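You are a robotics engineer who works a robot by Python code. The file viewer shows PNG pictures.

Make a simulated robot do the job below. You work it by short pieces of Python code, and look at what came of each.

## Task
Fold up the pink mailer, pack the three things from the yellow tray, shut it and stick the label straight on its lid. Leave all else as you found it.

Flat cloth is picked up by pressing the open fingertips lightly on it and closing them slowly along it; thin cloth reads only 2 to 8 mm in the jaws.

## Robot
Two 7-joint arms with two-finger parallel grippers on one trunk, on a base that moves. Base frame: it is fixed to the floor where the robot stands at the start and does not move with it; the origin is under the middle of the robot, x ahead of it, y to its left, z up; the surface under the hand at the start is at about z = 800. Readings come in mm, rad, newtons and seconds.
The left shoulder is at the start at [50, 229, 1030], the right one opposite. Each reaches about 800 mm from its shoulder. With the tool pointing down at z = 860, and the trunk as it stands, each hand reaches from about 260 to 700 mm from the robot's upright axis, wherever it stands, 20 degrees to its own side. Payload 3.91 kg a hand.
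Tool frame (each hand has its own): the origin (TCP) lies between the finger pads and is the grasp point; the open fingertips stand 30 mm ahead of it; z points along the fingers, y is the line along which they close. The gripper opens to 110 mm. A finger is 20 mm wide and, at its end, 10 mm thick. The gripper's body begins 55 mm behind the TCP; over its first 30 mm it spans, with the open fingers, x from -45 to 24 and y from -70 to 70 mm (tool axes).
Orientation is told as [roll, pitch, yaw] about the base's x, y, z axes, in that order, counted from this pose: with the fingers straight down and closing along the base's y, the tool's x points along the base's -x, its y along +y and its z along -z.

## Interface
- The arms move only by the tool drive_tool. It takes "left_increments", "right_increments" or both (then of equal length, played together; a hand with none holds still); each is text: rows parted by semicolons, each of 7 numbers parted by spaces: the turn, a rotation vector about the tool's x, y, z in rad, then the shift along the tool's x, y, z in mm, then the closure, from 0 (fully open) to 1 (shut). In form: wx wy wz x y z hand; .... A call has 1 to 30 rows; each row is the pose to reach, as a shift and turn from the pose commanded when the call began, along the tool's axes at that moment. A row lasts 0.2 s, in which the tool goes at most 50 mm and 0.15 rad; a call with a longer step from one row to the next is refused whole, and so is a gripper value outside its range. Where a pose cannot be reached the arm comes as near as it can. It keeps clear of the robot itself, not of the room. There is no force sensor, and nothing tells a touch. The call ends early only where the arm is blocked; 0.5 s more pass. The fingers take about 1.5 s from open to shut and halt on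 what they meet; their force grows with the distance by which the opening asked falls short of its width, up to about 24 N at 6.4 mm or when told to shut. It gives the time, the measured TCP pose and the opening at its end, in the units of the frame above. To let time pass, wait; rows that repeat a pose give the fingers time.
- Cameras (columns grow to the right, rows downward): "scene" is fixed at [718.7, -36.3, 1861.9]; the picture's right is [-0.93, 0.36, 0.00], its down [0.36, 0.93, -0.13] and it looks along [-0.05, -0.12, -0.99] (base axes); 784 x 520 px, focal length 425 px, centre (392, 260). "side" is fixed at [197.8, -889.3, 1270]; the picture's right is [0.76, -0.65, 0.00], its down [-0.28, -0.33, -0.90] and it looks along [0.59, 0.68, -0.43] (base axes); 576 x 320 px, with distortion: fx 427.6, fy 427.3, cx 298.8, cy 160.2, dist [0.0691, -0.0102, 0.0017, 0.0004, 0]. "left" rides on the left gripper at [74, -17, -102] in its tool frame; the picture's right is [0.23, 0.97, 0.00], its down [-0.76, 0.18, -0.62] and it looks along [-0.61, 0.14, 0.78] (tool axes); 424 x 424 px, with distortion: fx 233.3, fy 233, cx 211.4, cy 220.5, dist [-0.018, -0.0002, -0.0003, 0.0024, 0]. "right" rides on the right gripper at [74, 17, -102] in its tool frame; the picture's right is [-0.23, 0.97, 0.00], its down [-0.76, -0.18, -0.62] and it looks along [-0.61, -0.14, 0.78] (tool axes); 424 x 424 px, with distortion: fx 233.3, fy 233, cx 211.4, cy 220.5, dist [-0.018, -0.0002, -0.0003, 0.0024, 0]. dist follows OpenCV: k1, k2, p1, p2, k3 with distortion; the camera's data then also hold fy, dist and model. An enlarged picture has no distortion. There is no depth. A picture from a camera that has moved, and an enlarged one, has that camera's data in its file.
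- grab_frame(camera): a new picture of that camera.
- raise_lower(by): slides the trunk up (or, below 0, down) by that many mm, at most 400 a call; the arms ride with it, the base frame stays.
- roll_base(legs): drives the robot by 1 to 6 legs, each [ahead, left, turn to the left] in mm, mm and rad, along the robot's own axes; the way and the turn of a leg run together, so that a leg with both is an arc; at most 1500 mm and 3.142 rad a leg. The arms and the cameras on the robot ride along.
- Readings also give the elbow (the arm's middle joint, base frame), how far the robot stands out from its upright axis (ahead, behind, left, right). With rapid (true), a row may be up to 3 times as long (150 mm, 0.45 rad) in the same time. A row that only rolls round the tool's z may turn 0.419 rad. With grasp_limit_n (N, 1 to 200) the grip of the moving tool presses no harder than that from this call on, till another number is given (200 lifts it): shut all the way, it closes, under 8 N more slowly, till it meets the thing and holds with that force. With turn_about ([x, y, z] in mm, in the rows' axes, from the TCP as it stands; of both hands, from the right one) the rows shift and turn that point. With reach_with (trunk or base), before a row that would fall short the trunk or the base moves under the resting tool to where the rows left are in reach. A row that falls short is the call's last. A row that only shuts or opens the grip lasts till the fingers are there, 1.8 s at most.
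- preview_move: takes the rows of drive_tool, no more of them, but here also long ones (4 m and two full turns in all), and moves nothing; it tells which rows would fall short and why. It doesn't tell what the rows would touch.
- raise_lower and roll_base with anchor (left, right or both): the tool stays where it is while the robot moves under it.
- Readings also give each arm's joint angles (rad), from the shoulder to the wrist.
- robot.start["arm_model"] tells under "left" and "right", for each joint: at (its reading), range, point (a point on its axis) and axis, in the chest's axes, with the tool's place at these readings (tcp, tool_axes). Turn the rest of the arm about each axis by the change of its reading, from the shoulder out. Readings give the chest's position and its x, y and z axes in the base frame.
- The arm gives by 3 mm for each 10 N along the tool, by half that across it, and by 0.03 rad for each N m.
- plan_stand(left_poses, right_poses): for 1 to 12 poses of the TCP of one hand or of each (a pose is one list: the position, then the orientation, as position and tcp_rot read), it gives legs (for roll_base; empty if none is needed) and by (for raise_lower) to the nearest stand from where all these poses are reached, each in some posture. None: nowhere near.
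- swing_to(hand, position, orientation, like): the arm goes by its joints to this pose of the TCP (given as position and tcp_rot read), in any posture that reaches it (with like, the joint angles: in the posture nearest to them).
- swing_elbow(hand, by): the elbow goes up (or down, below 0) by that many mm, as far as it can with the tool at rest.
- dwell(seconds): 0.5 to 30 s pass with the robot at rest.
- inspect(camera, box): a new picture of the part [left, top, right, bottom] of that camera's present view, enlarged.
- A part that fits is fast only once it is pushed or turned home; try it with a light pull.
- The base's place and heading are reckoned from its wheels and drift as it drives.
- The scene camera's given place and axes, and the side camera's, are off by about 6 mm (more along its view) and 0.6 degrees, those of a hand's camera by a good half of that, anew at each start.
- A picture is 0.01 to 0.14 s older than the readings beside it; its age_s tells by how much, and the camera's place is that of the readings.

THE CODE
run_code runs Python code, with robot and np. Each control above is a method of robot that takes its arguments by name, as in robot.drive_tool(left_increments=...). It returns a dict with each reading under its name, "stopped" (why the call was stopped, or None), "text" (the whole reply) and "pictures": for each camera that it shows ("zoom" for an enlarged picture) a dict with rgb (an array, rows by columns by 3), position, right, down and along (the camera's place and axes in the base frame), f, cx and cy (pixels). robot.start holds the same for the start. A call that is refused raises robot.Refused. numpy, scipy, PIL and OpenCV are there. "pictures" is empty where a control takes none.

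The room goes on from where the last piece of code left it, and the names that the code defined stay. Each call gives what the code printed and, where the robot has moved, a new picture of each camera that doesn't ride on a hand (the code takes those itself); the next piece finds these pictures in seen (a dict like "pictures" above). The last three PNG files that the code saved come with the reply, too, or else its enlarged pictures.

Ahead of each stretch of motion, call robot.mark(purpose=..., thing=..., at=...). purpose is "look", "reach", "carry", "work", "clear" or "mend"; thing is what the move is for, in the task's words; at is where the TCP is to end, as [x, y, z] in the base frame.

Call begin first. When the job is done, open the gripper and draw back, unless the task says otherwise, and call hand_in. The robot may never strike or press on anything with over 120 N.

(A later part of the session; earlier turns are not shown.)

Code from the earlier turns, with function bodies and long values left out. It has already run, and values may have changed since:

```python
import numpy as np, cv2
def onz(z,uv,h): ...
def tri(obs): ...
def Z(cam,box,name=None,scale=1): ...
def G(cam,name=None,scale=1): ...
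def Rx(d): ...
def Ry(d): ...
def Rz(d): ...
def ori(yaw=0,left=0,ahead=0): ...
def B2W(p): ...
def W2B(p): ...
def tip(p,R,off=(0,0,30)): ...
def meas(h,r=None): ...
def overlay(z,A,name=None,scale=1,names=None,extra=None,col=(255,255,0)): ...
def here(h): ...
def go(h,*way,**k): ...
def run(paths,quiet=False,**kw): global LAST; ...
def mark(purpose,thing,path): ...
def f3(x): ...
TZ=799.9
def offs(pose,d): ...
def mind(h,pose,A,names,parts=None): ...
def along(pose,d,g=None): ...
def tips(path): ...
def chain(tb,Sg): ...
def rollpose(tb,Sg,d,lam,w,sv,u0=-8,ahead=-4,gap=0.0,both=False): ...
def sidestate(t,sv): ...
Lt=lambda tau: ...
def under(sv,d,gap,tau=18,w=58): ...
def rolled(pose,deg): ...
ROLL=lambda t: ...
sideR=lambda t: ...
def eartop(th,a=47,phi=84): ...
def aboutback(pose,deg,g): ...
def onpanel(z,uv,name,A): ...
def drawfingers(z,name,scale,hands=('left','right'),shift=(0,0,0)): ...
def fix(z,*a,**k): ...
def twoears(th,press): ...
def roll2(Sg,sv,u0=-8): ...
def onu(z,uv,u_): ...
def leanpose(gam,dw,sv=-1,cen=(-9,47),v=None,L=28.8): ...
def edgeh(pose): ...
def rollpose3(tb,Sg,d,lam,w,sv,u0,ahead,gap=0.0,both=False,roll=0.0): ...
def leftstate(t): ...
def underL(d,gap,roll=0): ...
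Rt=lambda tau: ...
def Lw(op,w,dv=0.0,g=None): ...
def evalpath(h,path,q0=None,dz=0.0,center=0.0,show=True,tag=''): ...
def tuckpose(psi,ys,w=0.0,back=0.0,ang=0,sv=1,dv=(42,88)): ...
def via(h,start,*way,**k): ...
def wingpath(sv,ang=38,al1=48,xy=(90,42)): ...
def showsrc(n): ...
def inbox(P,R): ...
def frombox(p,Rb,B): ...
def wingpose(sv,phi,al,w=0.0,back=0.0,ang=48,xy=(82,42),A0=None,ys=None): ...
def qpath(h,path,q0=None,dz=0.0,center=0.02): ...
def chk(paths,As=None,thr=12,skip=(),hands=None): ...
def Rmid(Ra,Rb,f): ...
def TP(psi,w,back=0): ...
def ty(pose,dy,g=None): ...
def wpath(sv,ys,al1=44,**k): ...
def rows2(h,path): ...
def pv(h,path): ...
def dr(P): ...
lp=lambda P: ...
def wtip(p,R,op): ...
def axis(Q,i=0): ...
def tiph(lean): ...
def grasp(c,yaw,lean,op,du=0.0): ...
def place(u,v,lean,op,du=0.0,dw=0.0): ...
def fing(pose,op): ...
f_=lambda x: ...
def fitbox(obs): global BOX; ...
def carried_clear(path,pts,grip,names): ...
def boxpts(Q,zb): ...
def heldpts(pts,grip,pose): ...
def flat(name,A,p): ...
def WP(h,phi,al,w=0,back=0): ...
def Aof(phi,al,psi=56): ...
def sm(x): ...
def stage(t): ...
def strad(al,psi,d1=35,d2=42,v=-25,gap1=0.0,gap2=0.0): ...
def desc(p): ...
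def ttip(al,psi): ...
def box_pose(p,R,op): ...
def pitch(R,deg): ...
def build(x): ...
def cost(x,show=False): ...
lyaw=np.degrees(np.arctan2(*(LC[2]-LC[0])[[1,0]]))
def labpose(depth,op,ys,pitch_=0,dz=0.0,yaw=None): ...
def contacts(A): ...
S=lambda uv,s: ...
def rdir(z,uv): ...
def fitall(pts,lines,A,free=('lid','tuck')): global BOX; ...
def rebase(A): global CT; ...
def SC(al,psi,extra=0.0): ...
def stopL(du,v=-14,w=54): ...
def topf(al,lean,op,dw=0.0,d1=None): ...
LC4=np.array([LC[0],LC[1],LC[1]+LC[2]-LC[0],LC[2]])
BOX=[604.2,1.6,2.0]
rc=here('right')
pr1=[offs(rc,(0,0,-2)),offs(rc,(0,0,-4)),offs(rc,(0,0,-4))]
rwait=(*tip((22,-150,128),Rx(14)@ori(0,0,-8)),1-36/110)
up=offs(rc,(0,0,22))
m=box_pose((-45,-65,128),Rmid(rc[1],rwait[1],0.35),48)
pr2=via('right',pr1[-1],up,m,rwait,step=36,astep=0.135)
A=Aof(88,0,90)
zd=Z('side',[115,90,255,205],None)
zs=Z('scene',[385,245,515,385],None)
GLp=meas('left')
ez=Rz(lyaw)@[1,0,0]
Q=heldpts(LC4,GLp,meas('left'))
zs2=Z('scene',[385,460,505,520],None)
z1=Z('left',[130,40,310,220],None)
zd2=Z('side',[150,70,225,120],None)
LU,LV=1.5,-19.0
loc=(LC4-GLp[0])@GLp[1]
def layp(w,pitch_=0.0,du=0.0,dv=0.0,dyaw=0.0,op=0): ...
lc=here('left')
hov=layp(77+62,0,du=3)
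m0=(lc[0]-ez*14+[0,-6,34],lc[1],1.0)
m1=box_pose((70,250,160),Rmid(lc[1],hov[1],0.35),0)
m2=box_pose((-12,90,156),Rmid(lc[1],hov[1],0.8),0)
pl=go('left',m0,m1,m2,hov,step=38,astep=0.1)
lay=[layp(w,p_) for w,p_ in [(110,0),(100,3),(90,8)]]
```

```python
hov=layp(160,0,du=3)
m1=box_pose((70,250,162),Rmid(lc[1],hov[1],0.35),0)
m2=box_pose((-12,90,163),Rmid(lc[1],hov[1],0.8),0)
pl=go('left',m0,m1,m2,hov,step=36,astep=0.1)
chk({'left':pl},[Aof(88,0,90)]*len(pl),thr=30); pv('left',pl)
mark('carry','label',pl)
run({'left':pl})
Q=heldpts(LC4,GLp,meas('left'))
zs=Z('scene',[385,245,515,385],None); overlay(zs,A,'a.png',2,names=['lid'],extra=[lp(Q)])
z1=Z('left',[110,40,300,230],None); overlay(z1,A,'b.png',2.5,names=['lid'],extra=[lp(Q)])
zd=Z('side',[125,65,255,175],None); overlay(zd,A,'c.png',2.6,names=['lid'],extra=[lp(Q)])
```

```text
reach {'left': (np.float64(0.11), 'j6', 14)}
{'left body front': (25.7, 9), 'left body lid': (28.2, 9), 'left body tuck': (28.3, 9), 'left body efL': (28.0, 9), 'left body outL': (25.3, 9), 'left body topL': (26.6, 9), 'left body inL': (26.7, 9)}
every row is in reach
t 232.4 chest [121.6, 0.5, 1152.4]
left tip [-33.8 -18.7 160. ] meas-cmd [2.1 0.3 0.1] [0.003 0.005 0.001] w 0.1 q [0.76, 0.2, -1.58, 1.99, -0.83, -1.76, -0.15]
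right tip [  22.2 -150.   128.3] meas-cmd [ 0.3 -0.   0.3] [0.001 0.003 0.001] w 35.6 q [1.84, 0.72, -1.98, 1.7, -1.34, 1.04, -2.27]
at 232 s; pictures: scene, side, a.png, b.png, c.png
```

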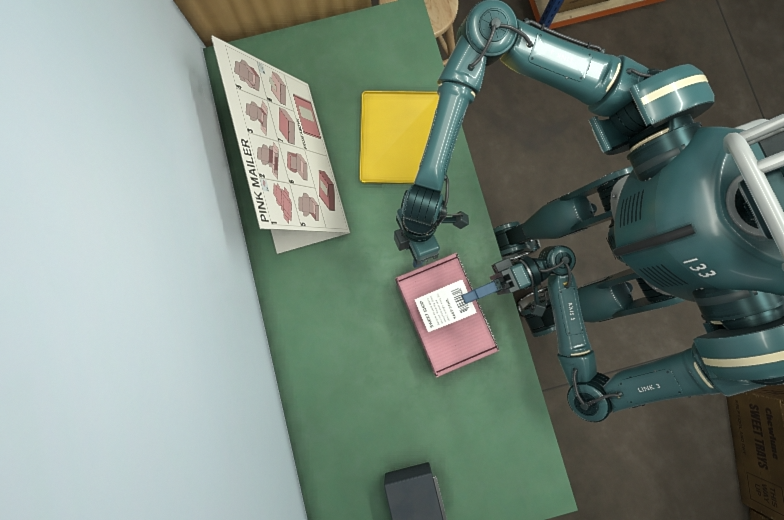

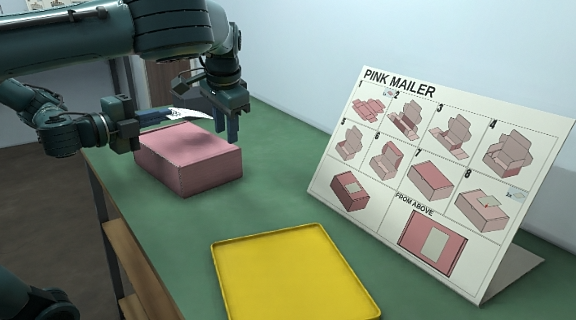

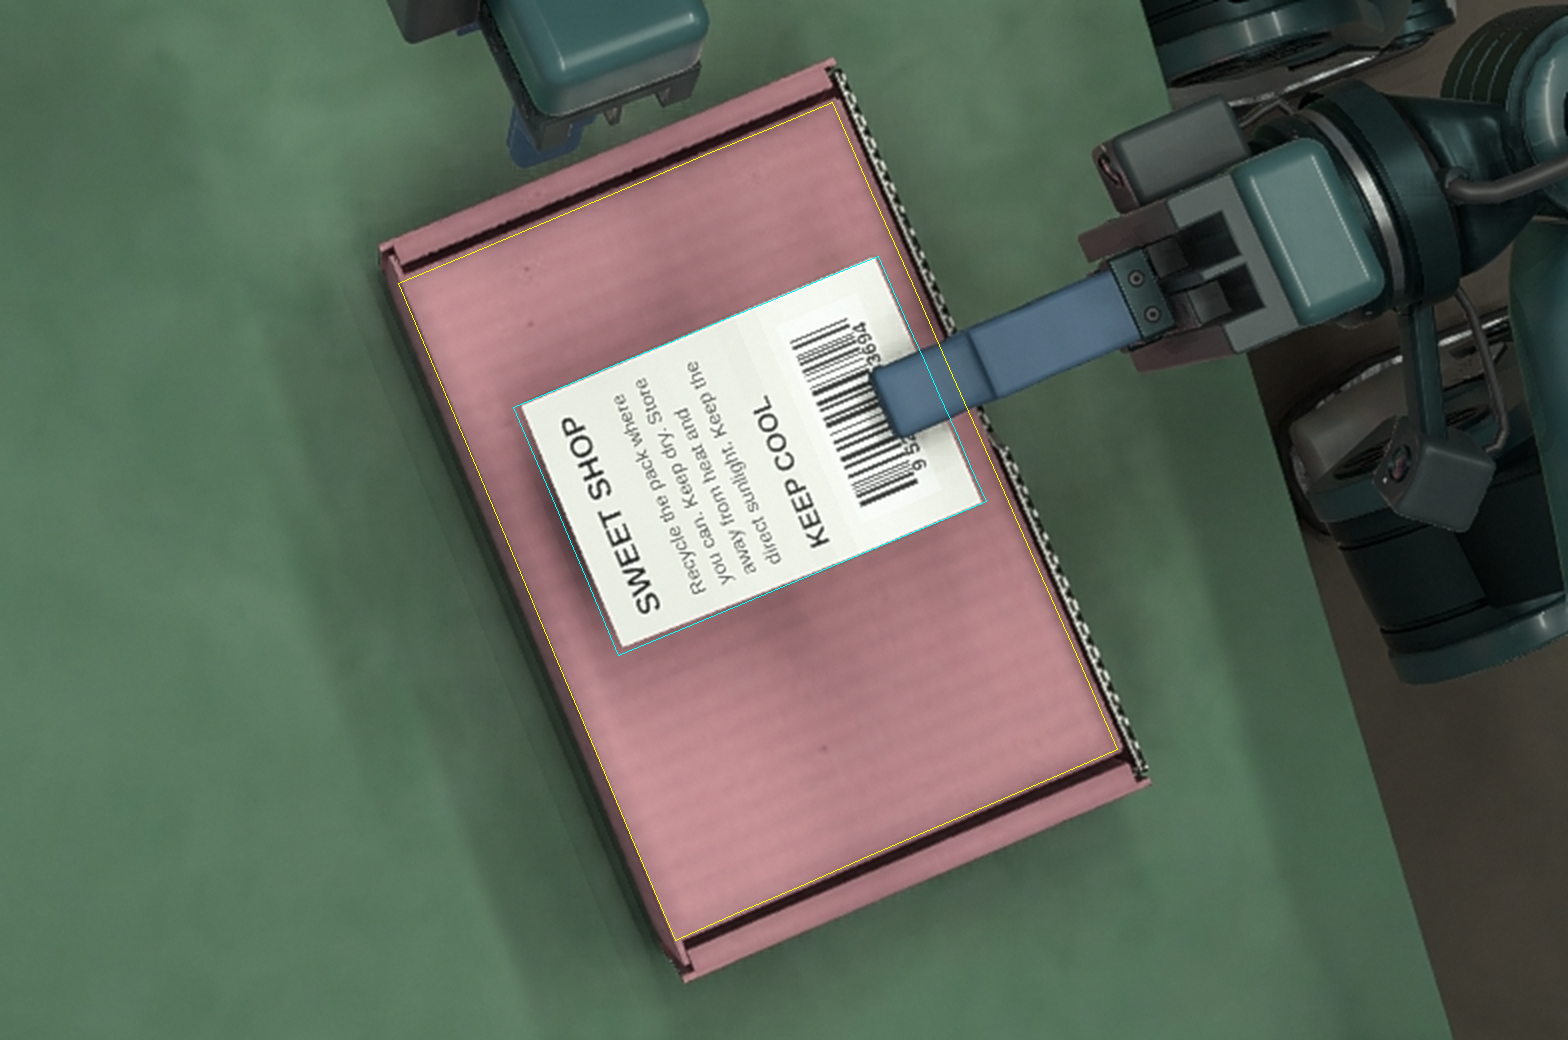

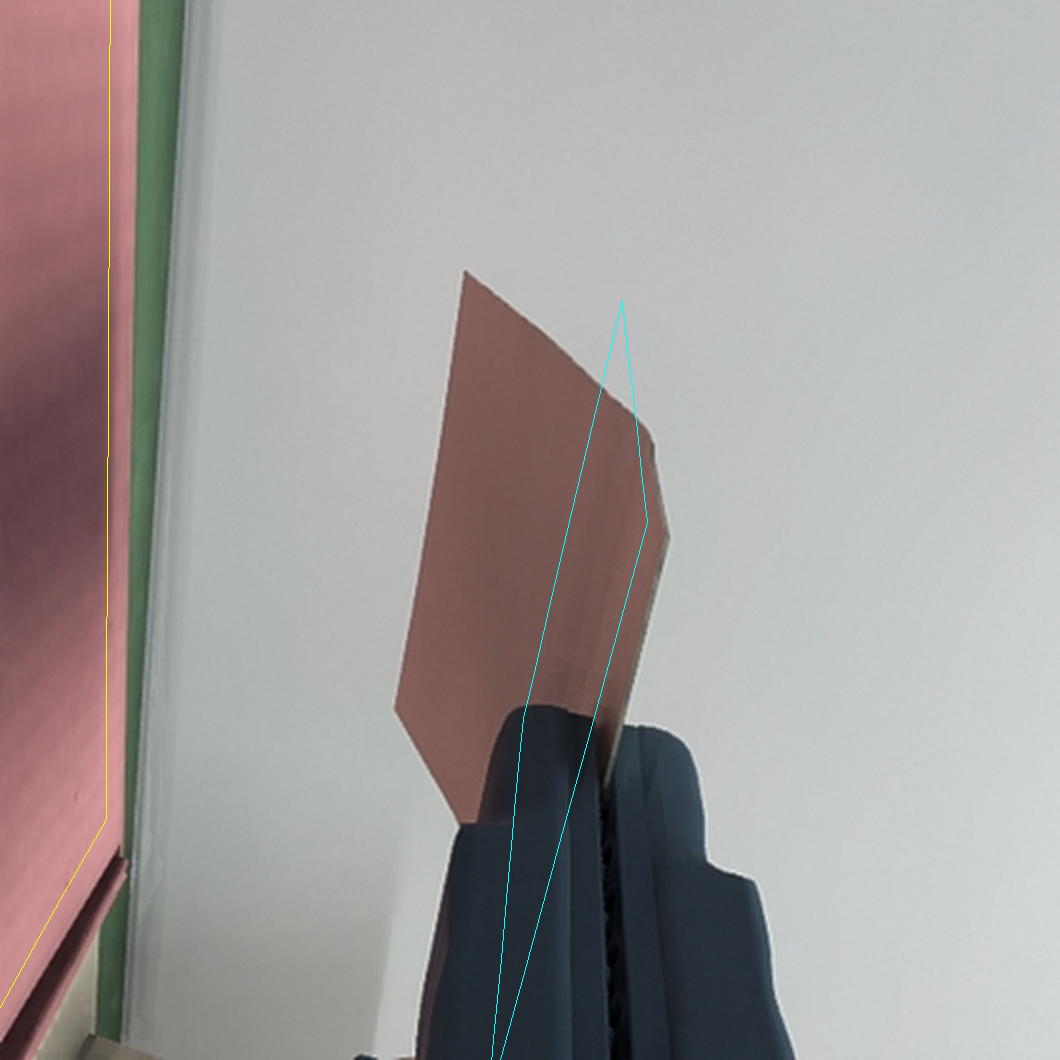

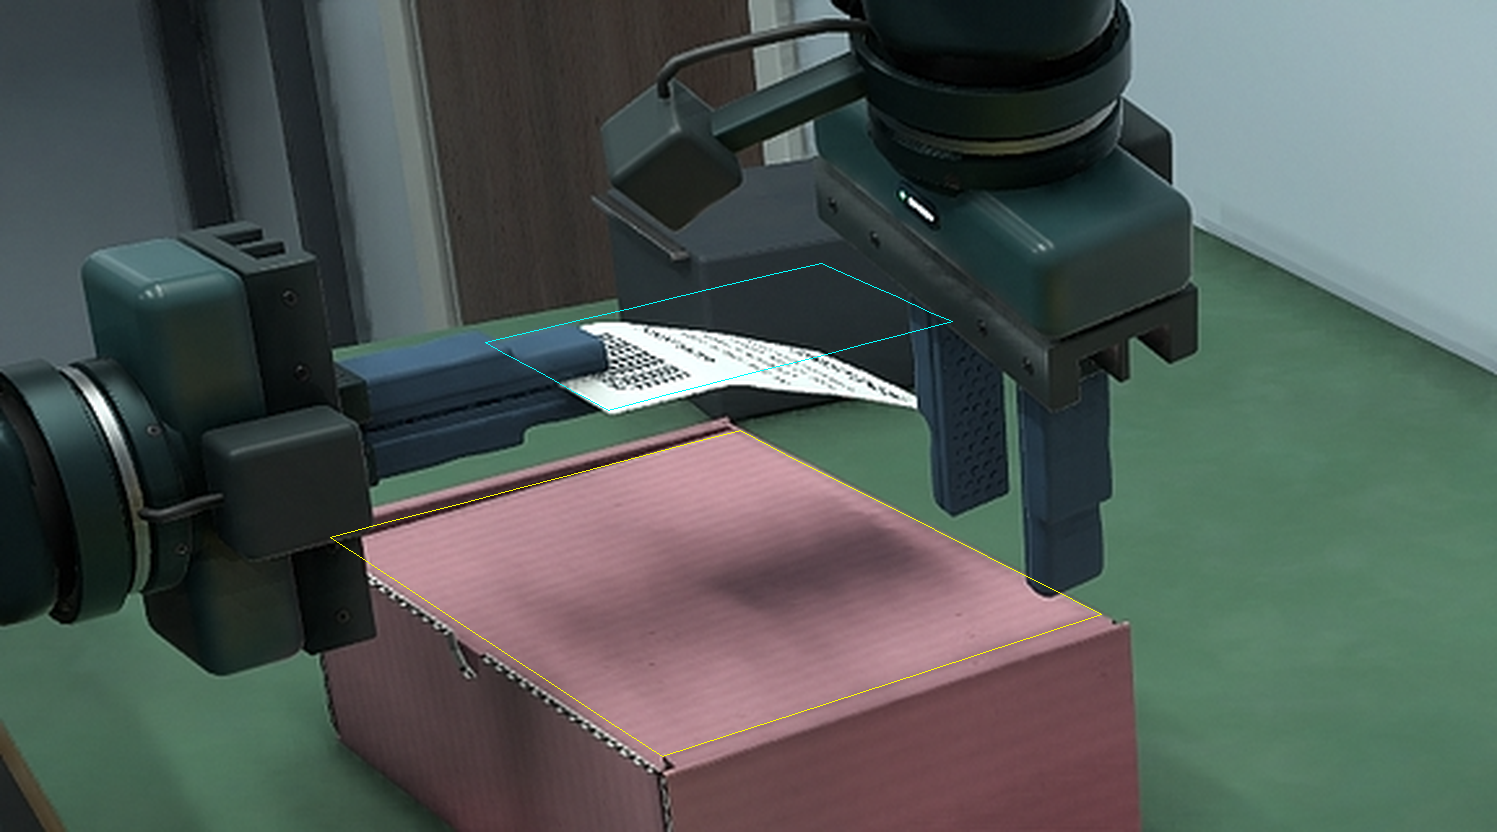

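```python
def edgefit(z,p0,p1,h,half=5,n=40,t0=0.08,t1=0.92,chan=None):
    """sub-pixel edge between two pixels; gives points on the plane z=h"""
    from scipy.ndimage import map_coordinates
    im=z['rgb'].astype(float); g=im[...,1] if chan is None else im@np.array(chan,float)
    p0,p1=np.array(p0,float),np.array(p1,float); d=(p1-p0)/np.linalg.norm(p1-p0); nr=np.array([-d[1],d[0]]); out=[]
    s=np.arange(-half,half+.01,0.25)
    for t in np.linspace(t0,t1,n):
        c=p0+t*(p1-p0); q=c+s[:,None]*nr; v=map_coordinates(g,[q[:,1]-.5,q[:,0]-.5],order=1); gr=np.abs(np.gradient(v)); k=gr.argmax()
        w=gr*(np.abs(s-s[k])<1.6); out.append(c+nr*(w@s)/w.sum())
    P=np.array([onz(z,uv,h)[0] for uv in out]); B=W2B(P)
    ax=0 if np.ptp(B[:,0])>np.ptp(B[:,1]) else 1; keep=np.ones(len(B),bool)
    for _ in range(4):
        c=np.polyfit(B[keep,ax],B[keep,1-ax],1); r=B[:,1-ax]-np.polyval(c,B[:,ax]); keep=np.abs(r)<max(0.25,2*r[keep].std())
    return round(float(np.degrees(np.arctan(c[0]))*(1 if ax==0 else -1)),2),round(float(np.polyval(c,B[keep,ax].mean())),1),int(keep.sum())
RG=(1,-1,0)
print('box right',edgefit(zs,S((379,246),2),S((833,59),2),TZ+76.5,chan=RG,t0=0.3),'left',edgefit(zs,S((685,982),2),S((1151,783),2),TZ+76.5,chan=RG),'back',edgefit(zs,S((400,284),2),S((675,940),2),TZ+76.5,half=3,chan=(1,0,0)))
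print('lid right',edgefit(zs,S((405,274),2),S((833,97),2),TZ+76,half=2.5,chan=(1,0,0)),'lid left',edgefit(zs,S((684,940),2),S((1122,752),2),TZ+75.5,half=2.5,chan=(1,0,0)))
far=[]
for us,ul in [((522,407),(394,709)),((622,648),(465,271))]:
    P,e=tri([(zs,S(us,2)),(z1,S(ul,2.5))]); far.append(W2B(P)); print('far',W2B(P).round(1),np.round(e,1))
hf=TZ+np.mean(far,0)[2]
print('label far',edgefit(zs,S((522,407),2),S((622,648),2),hf,half=3),'near',edgefit(zs,S((879,257),2),S((986,501),2),TZ+160,half=3),'right',edgefit(zs,S((879,257),2),S((760,305),2),TZ+160,half=3),'left',edgefit(zs,S((986,501),2),S((868,550),2),TZ+160,half=3))
print(W2B(Q).round(1))
```

```text
box right (-0.22, -122.0, 39) left (-0.24, 121.9, 40) back (-0.25, 76.4, 40)
lid right (-0.32, -110.2, 40) lid left (0.02, 109.8, 40)
far [ 59.3 -58.5 134.8] [1. 1.]
far [ 60.2  17.2 135.3] [0.6 0.6]
label far (-0.2, 60.2, 40) near (-0.1, -49.0, 27) right (-0.2, -57.7, 40) left (-0.12, 18.1, 40)
[[-50.1 -57.3 158.8]
 [-50.1  18.4 159.5]
 [ 63.6  17.7 160.7]
 [ 63.5 -58.  159.9]]
at 232 s; pictures: none, as the robot has not moved
```

```python
pl=[layp(138,0,2.3,0.4),layp(116,0,1.6,0.6),layp(104,0,1.3,0.6),layp(98,2.5,0.4,0.6),layp(93,6,-0.5,0.6)]
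chk({'left':pl},[Aof(88,0,90)]*len(pl),thr=15); pv('left',pl)
mark('carry','label',pl)
run({'left':pl})
TG_=B2W(np.array([[LU-56.8,LV-37.9,76],[LU-56.8,LV+37.9,76],[LU+56.8,LV+37.9,76.5],[LU+56.8,LV-37.9,76.5]]))
zs=Z('scene',[385,245,515,385],None); overlay(zs,A,'a.png',2,names=['lid'],extra=[lp(TG_)])
z1=Z('left',[110,40,300,230],'b.png',2.5)
zd=Z('side',[135,95,245,175],None); overlay(zd,A,'c.png',2.6,names=['lid'],extra=[lp(TG_)])
```

```text
reach {'left': (np.float64(0.26), 'j6', 0)}
{'left fing front': (4.8, 4), 'left fing lid': (4.0, 4), 'left fing tuck': (4.4, 4)}
every row is in reach
t 233.7 chest [121.6, 0.4, 1152.4]
left tip [-38.3 -17.   93.1] meas-cmd [1.1 1.3 0.2] [0.003 0.002 0.004] w 0.1 q [0.66, 0.21, -1.59, 1.89, -0.81, -1.7, -0.06]
right tip [  22.2 -150.2  128.1] meas-cmd [ 0.3 -0.2  0.1] [0.001 0.003 0.001] w 35.6 q [1.84, 0.72, -1.98, 1.7, -1.34, 1.04, -2.27]
at 234 s; pictures: scene, side, a.png, b.png, c.png
```

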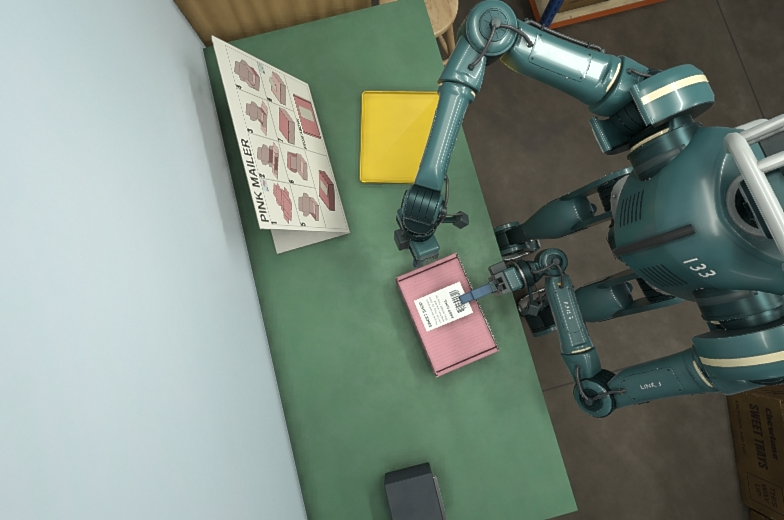

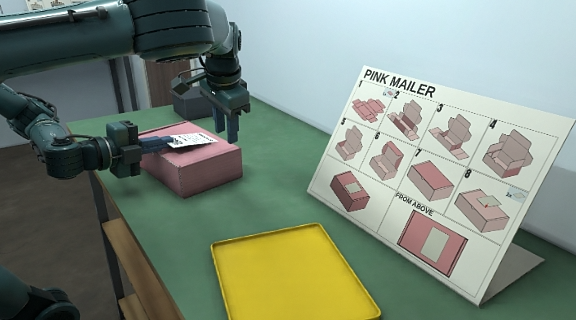

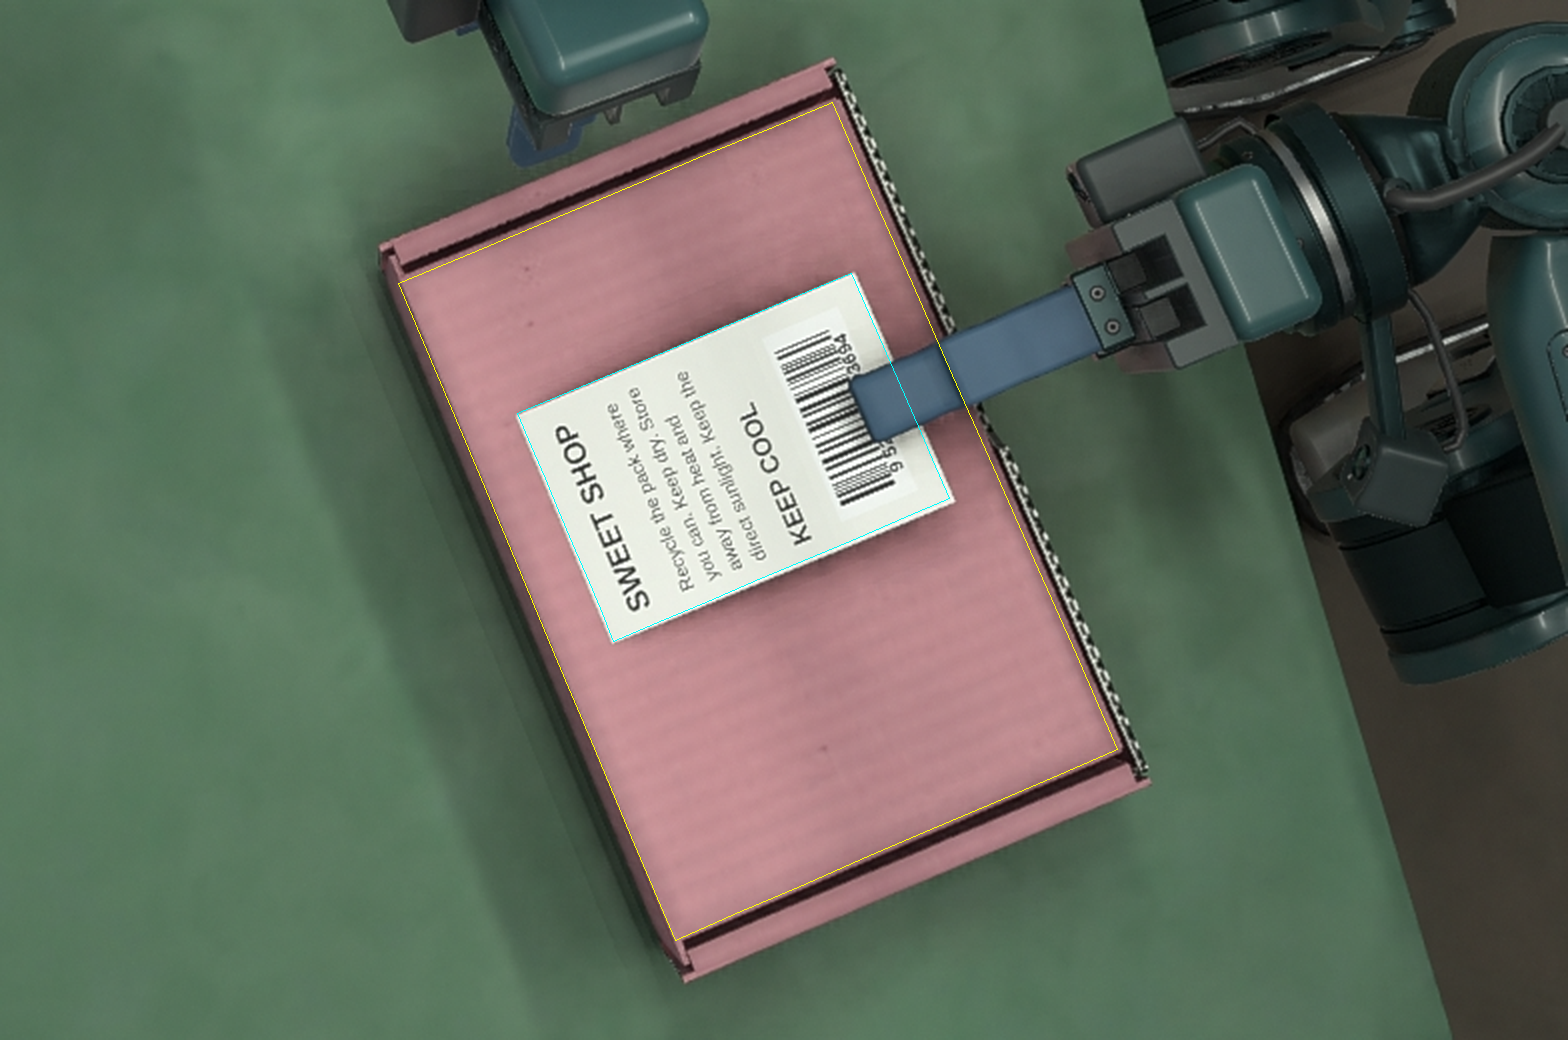

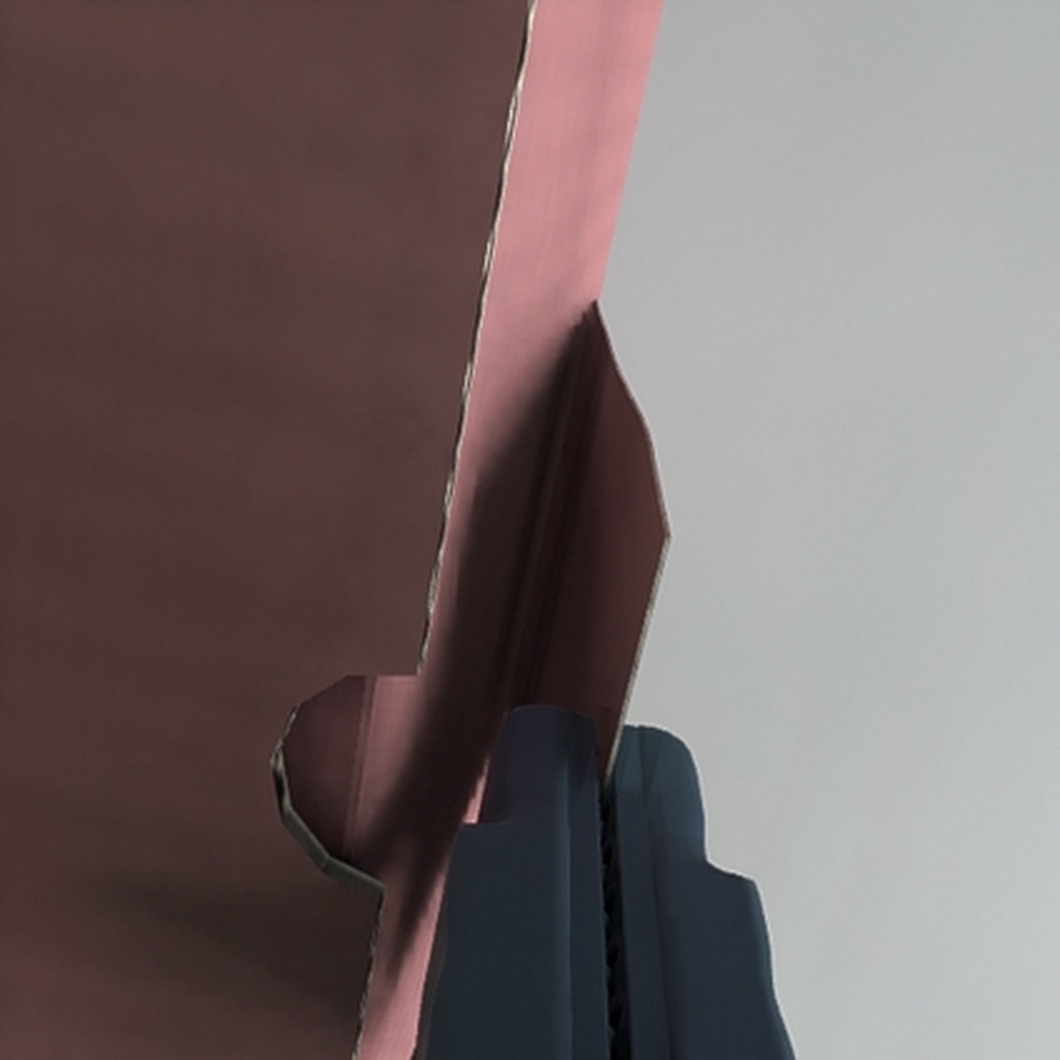

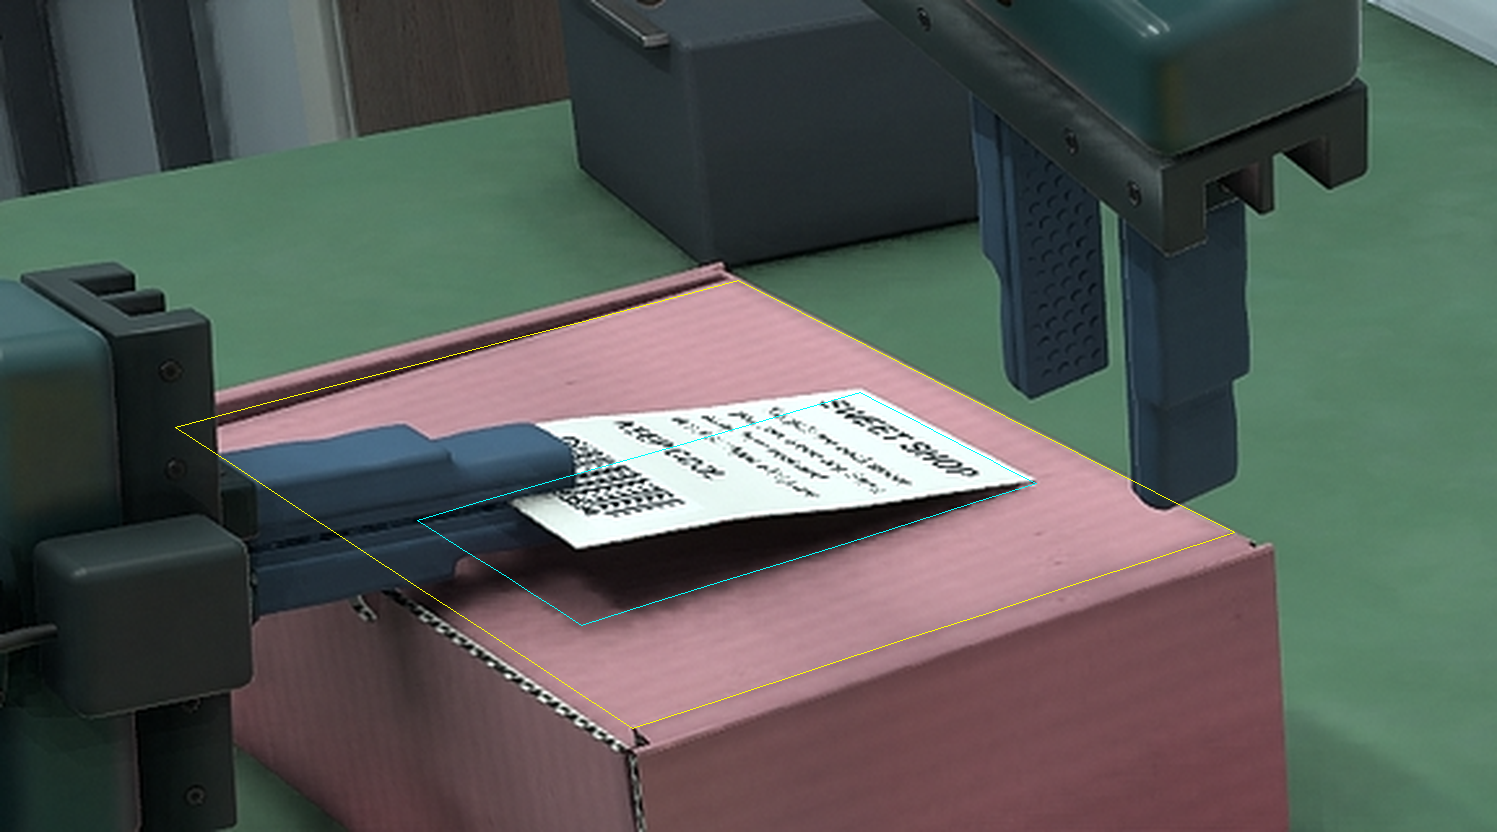

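```python
def dab(u,w,op=36,v=None): return (*tip((u,LV+0.5 if v is None else v,w),ori(0,0,0)),1-op/110)
rc=here('right')
m=box_pose((38,-60,112),Rmid(rc[1],dab(42,90)[1],0.75),36)
pr=go('right',m,dab(42,90),step=34,astep=0.12)+[dab(42,81),dab(42,75),dab(42,71.5),dab(42,71.5)]; tips(pr)
n=len(pr); lc=here('left'); pl=[lc]*(n-3)+[offs(lc,(0.7,0,0)),offs(lc,(1.2,0,0)),offs(lc,(1.2,0,0))]
chk({'left':pl,'right':pr},[Aof(88,0,90)]*n,thr=30); pv('right',pr)
mark('work','label',pr)
run({'left':pl,'right':pr})
z1=Z('left',[110,40,300,230],'a.png',2.5)
zd=Z('side',[135,95,245,175],None); overlay(zd,A,'b.png',2.6,names=['lid'],extra=[lp(TG_)])
zr=G('right',None); overlay(zr,A,'c.png',2.2,names=['lid'],extra=[lp(TG_)])
```

```text
[[27, -126, 126], [33, -97, 121], [37, -67, 114], [40, -40, 103], [42, -19, 90], [42, -19, 81], [42, -19, 75], [42, -19, 72], [42, -19, 72]]
reach {'left': (np.float64(0.31), 'j6', 5), 'right': (np.float64(0.52), 'j2', 8)}
{'left fing front': (4.8, 0), 'left fing lid': (4.0, 0), 'left fing tuck': (4.4, 0), 'right fing back': (23.5, 8), 'right fing lid': (-0.4, 6)}
every row is in reach
t 236.2 chest [119.8, 0.4, 1154.7]
left tip [-39.  -17.7  93.2] meas-cmd [-0.8  0.7  0.2] [ 0.    -0.001 -0.001] w 0.1 q [0.66, 0.22, -1.59, 1.88, -0.81, -1.69, -0.06]
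right tip [ 41.  -18.4  76.8] meas-cmd [-1.3  0.1  5.3] [ 0.001 -0.009 -0.003] w 35.7 q [1.71, 0.12, -2.0, 1.21, -1.29, 1.24, -2.15]
at 236 s; pictures: scene, side, a.png, b.png, c.png
```

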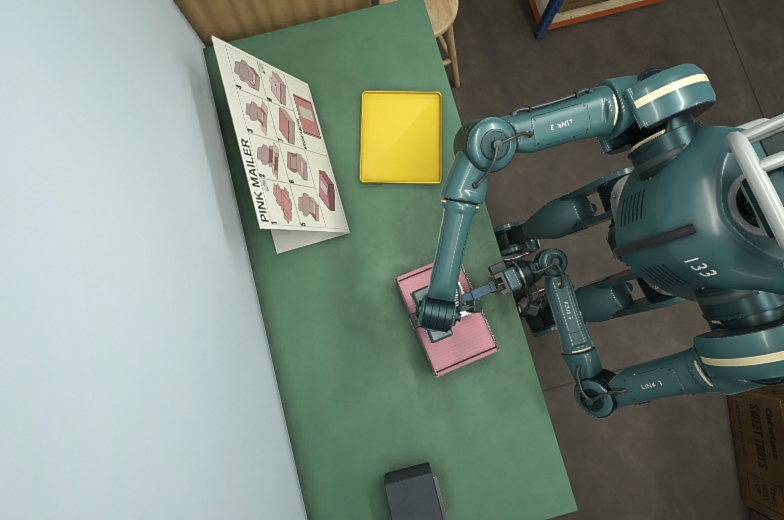

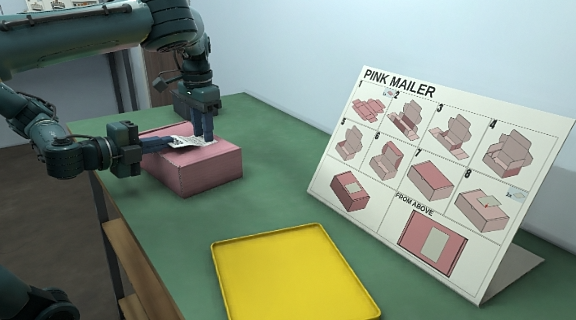

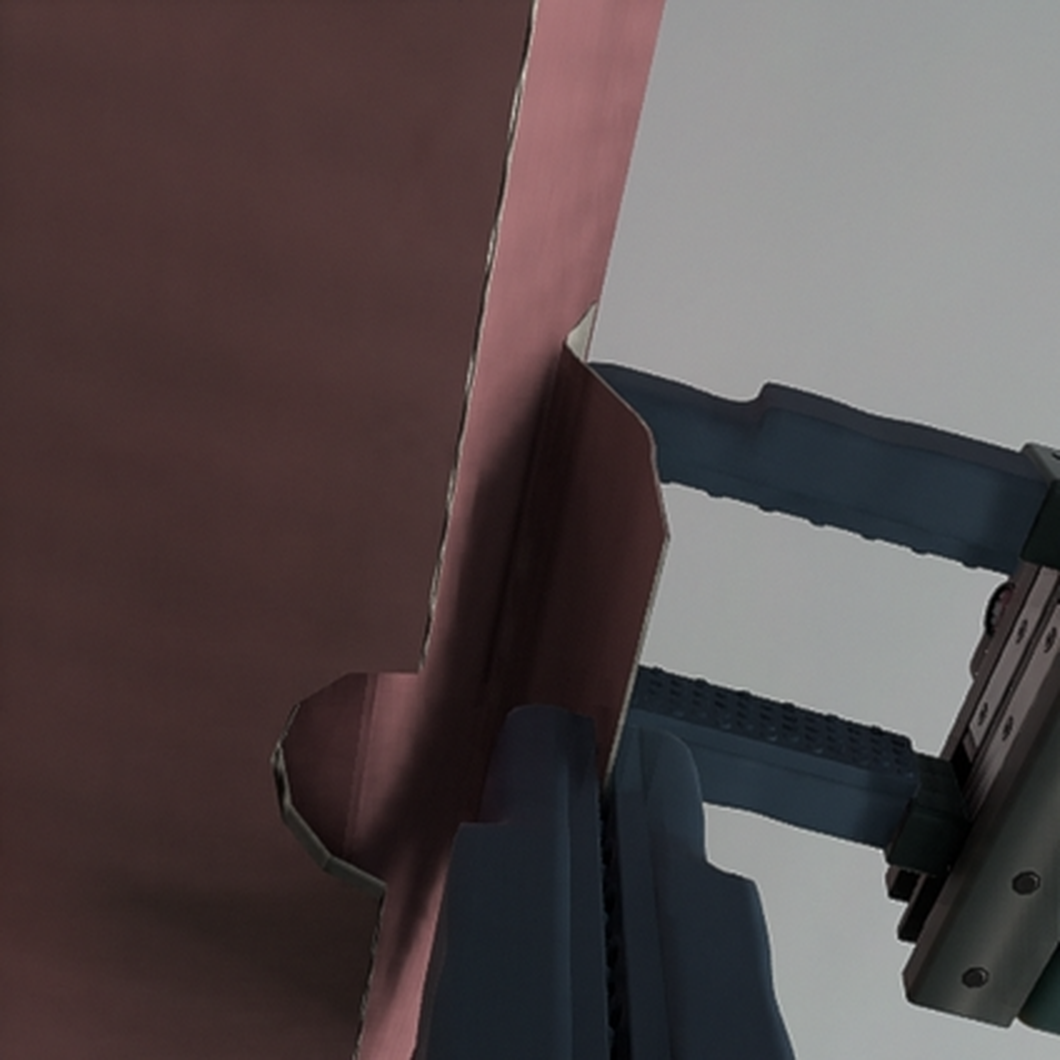

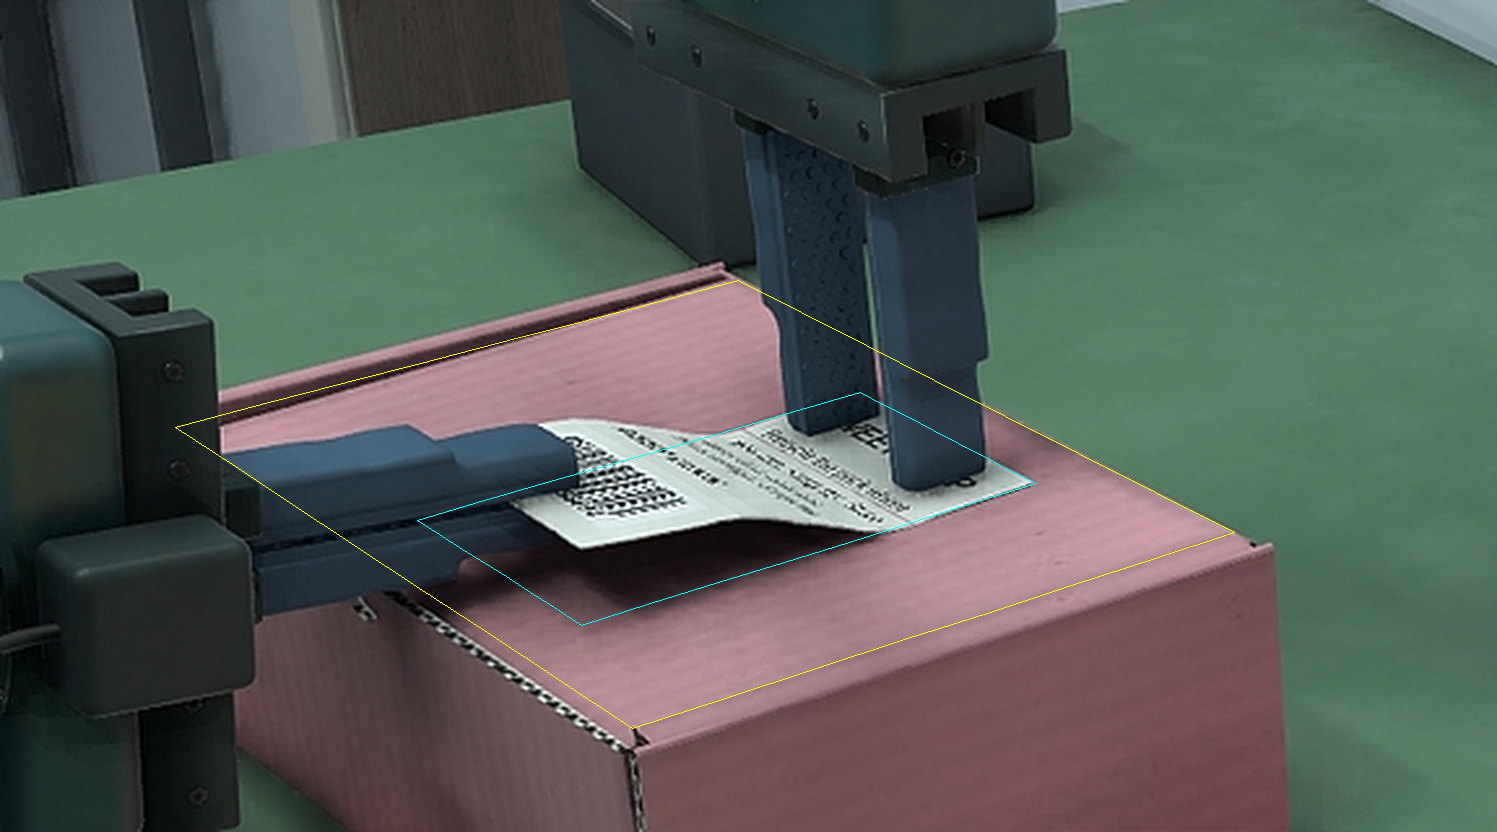

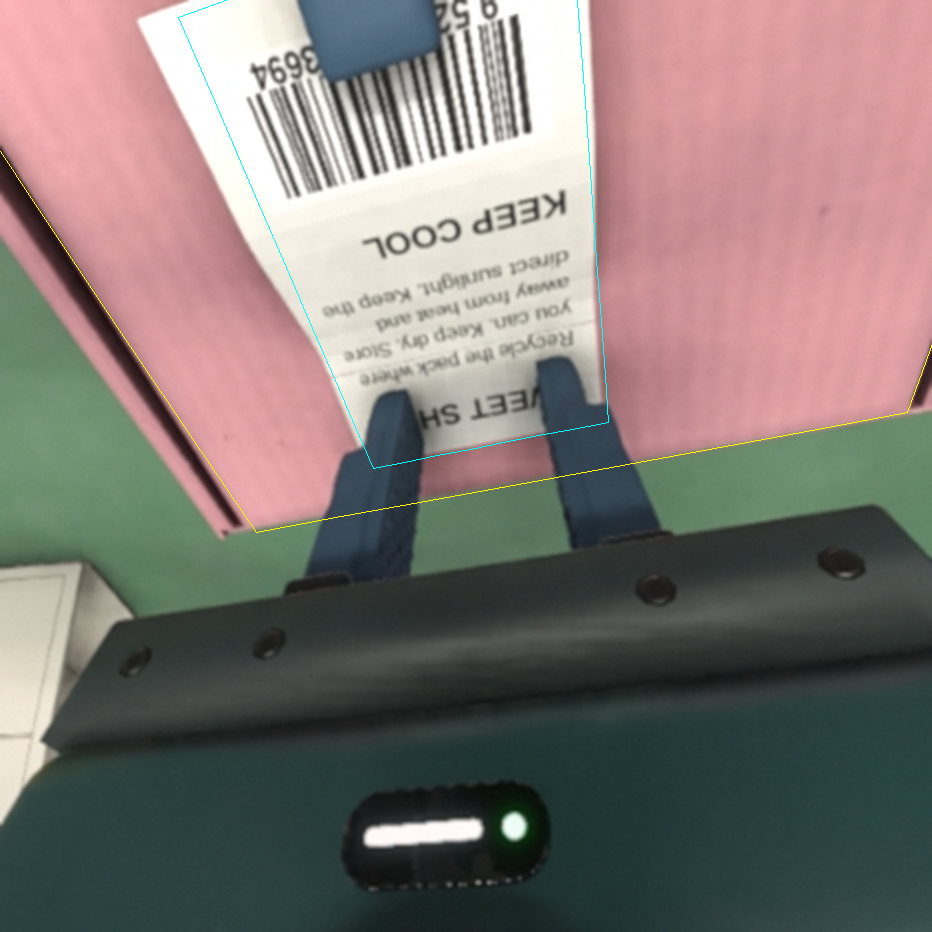

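```python
lc=here('left')
o1=(lc[0]+[0,0,2.0],lc[1],1-7/110)
w1=along(o1,16); w2=along(o1,34,1-10/110)
Rend=Rz(BOX[2])@Ry(22)@Rz(-BOX[2])@lc[1]
m=box_pose((-84,45,128),Rmid(lc[1],Rend,0.35),30)
lend=box_pose((-92,235,175),Rend,110)
pl=[o1,o1]+via('left',o1,w1,w2,m,lend,step=36,astep=0.1); tips(pl); print([round(110*(1-p[2])) for p in pl])
chk({'left':pl},[Aof(88,0,90)]*len(pl),thr=25); pv('left',pl)
```

```text
[[-38, -18, 95], [-38, -18, 95], [-63, -18, 97], [-77, -12, 103], [-82, 20, 118], [-85, 55, 131], [-87, 87, 142], [-89, 119, 152], [-91, 152, 161], [-92, 183, 167], [-92, 211, 172], [-92, 235, 175]]
[7, 7, 8, 15, 24, 34, 48, 63, 76, 89, 100, 110]
reach {'left': (np.float64(0.0), 'j4', 7), 'left short': [(7, 4, 0.01), (8, 23, 0.07), (9, 40, 0.11), (10, 55, 0.12), (11, 66, 0.05)]}
{'left fing front': (3.5, 1), 'left fing lid': (2.5, 0), 'left fing tuck': (3.2, 0)}
left hand would fall short: row 8, 9, 10, 11, 12 (row 8: joint 4 at its end (1 is at the shoulder); short by 10.0 mm and 0.017 rad; the last pose is in reach with the trunk moved by -300.0 mm; with reach_with the robot looks for a place from which the rows are in reach)
at 236 s; pictures: scene, side
```

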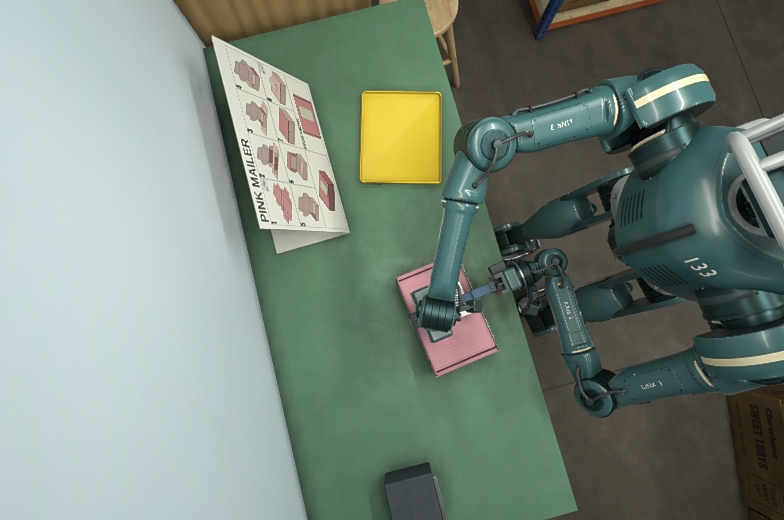

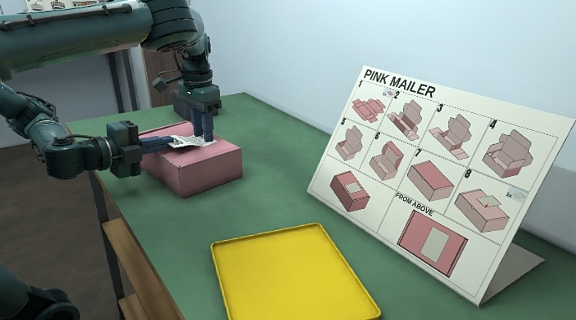

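```python
Rend=Rz(-8)@Rz(BOX[2])@Ry(-4)@Rz(-BOX[2])@lc[1]
m=box_pose((-84,45,112),Rmid(lc[1],Rend,0.3),20)
m2=box_pose((-76,160,120),Rmid(lc[1],Rend,0.7),60)
lend=box_pose((-48,265,125),Rend,110)
pl=[o1,o1]+via('left',o1,w1,w2,m,m2,lend,step=36,astep=0.1); tips(pl); print([round(110*(1-p[2])) for p in pl])
chk({'left':pl},[Aof(88,0,90)]*len(pl),thr=25)
print([round(mind('left',p,Aof(88,0,90),['lid','front','topL','outL'])) for p in pl])
t=robot.preview_move(left_increments=rows2('left',pl))['text']; print(t)
```

```text
[[-38, -18, 95], [-38, -18, 95], [-62, -18, 97], [-78, -12, 102], [-83, 21, 109], [-84, 57, 113], [-82, 90, 116], [-79, 124, 118], [-76, 157, 120], [-72, 188, 122], [-64, 217, 123], [-56, 243, 124], [-48, 265, 125]]
[7, 7, 8, 12, 17, 24, 36, 47, 59, 73, 87, 99, 110]
reach {'left': (np.float64(0.13), 'j4', 9)}
{'left fing front': (3.5, 1), 'left fing lid': (2.5, 0), 'left fing tuck': (3.2, 0), 'left fing wingL': (18.1, 7), 'left fing efL': (10.8, 7), 'left fing outL': (8.3, 7), 'left fing topL': (10.7, 7), 'left fing inL': (11.0, 7)}
[3, 3, 6, 9, 15, 16, 13, 8, 26, 57, 87, 112, 134]
every row is in reach
at 236 s; pictures: scene, side
```

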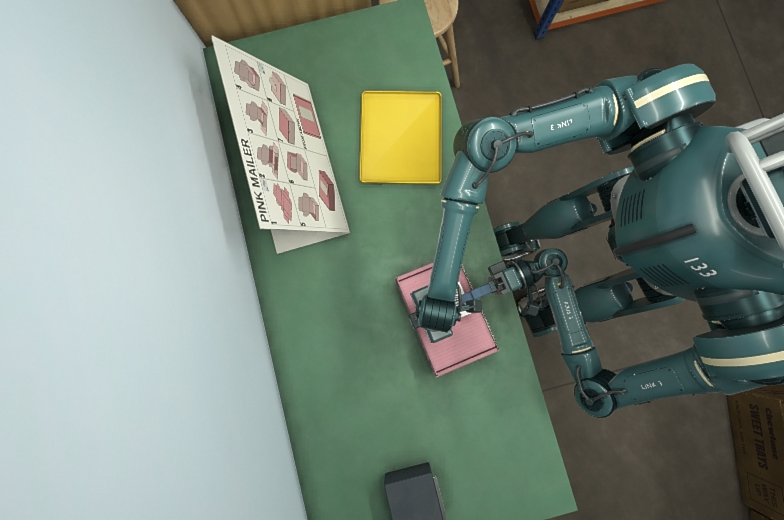

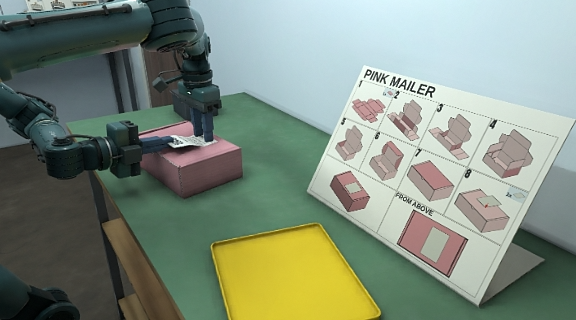

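```python
pl=[o1,o1,along(o1,12),along(o1,27,1-7/110),along(o1,36,1-7/110)]
mark('clear','label',pl)
run({'left':pl})
z1=Z('left',[110,40,300,230],'a.png',2.5)
zd=Z('side',[135,95,245,175],None); overlay(zd,A,'b.png',2.6,names=['lid'],extra=[lp(TG_)])
```

```text
t 237.6 chest [120.3, -0.9, 1152.5]
left tip [-72.9 -18.1  97.8] meas-cmd [ 1.1  0.4 -1. ] [ 0.    -0.001 -0.001] w 5.9 q [0.6, 0.2, -1.61, 1.96, -0.89, -1.76, -0.12]
right tip [ 41.  -18.2  77.4] meas-cmd [-1.3  0.3  5.9] [ 0.001 -0.009 -0.003] w 35.6 q [1.71, 0.12, -2.0, 1.22, -1.29, 1.24, -2.15]
at 238 s; pictures: scene, side, a.png, b.png
```

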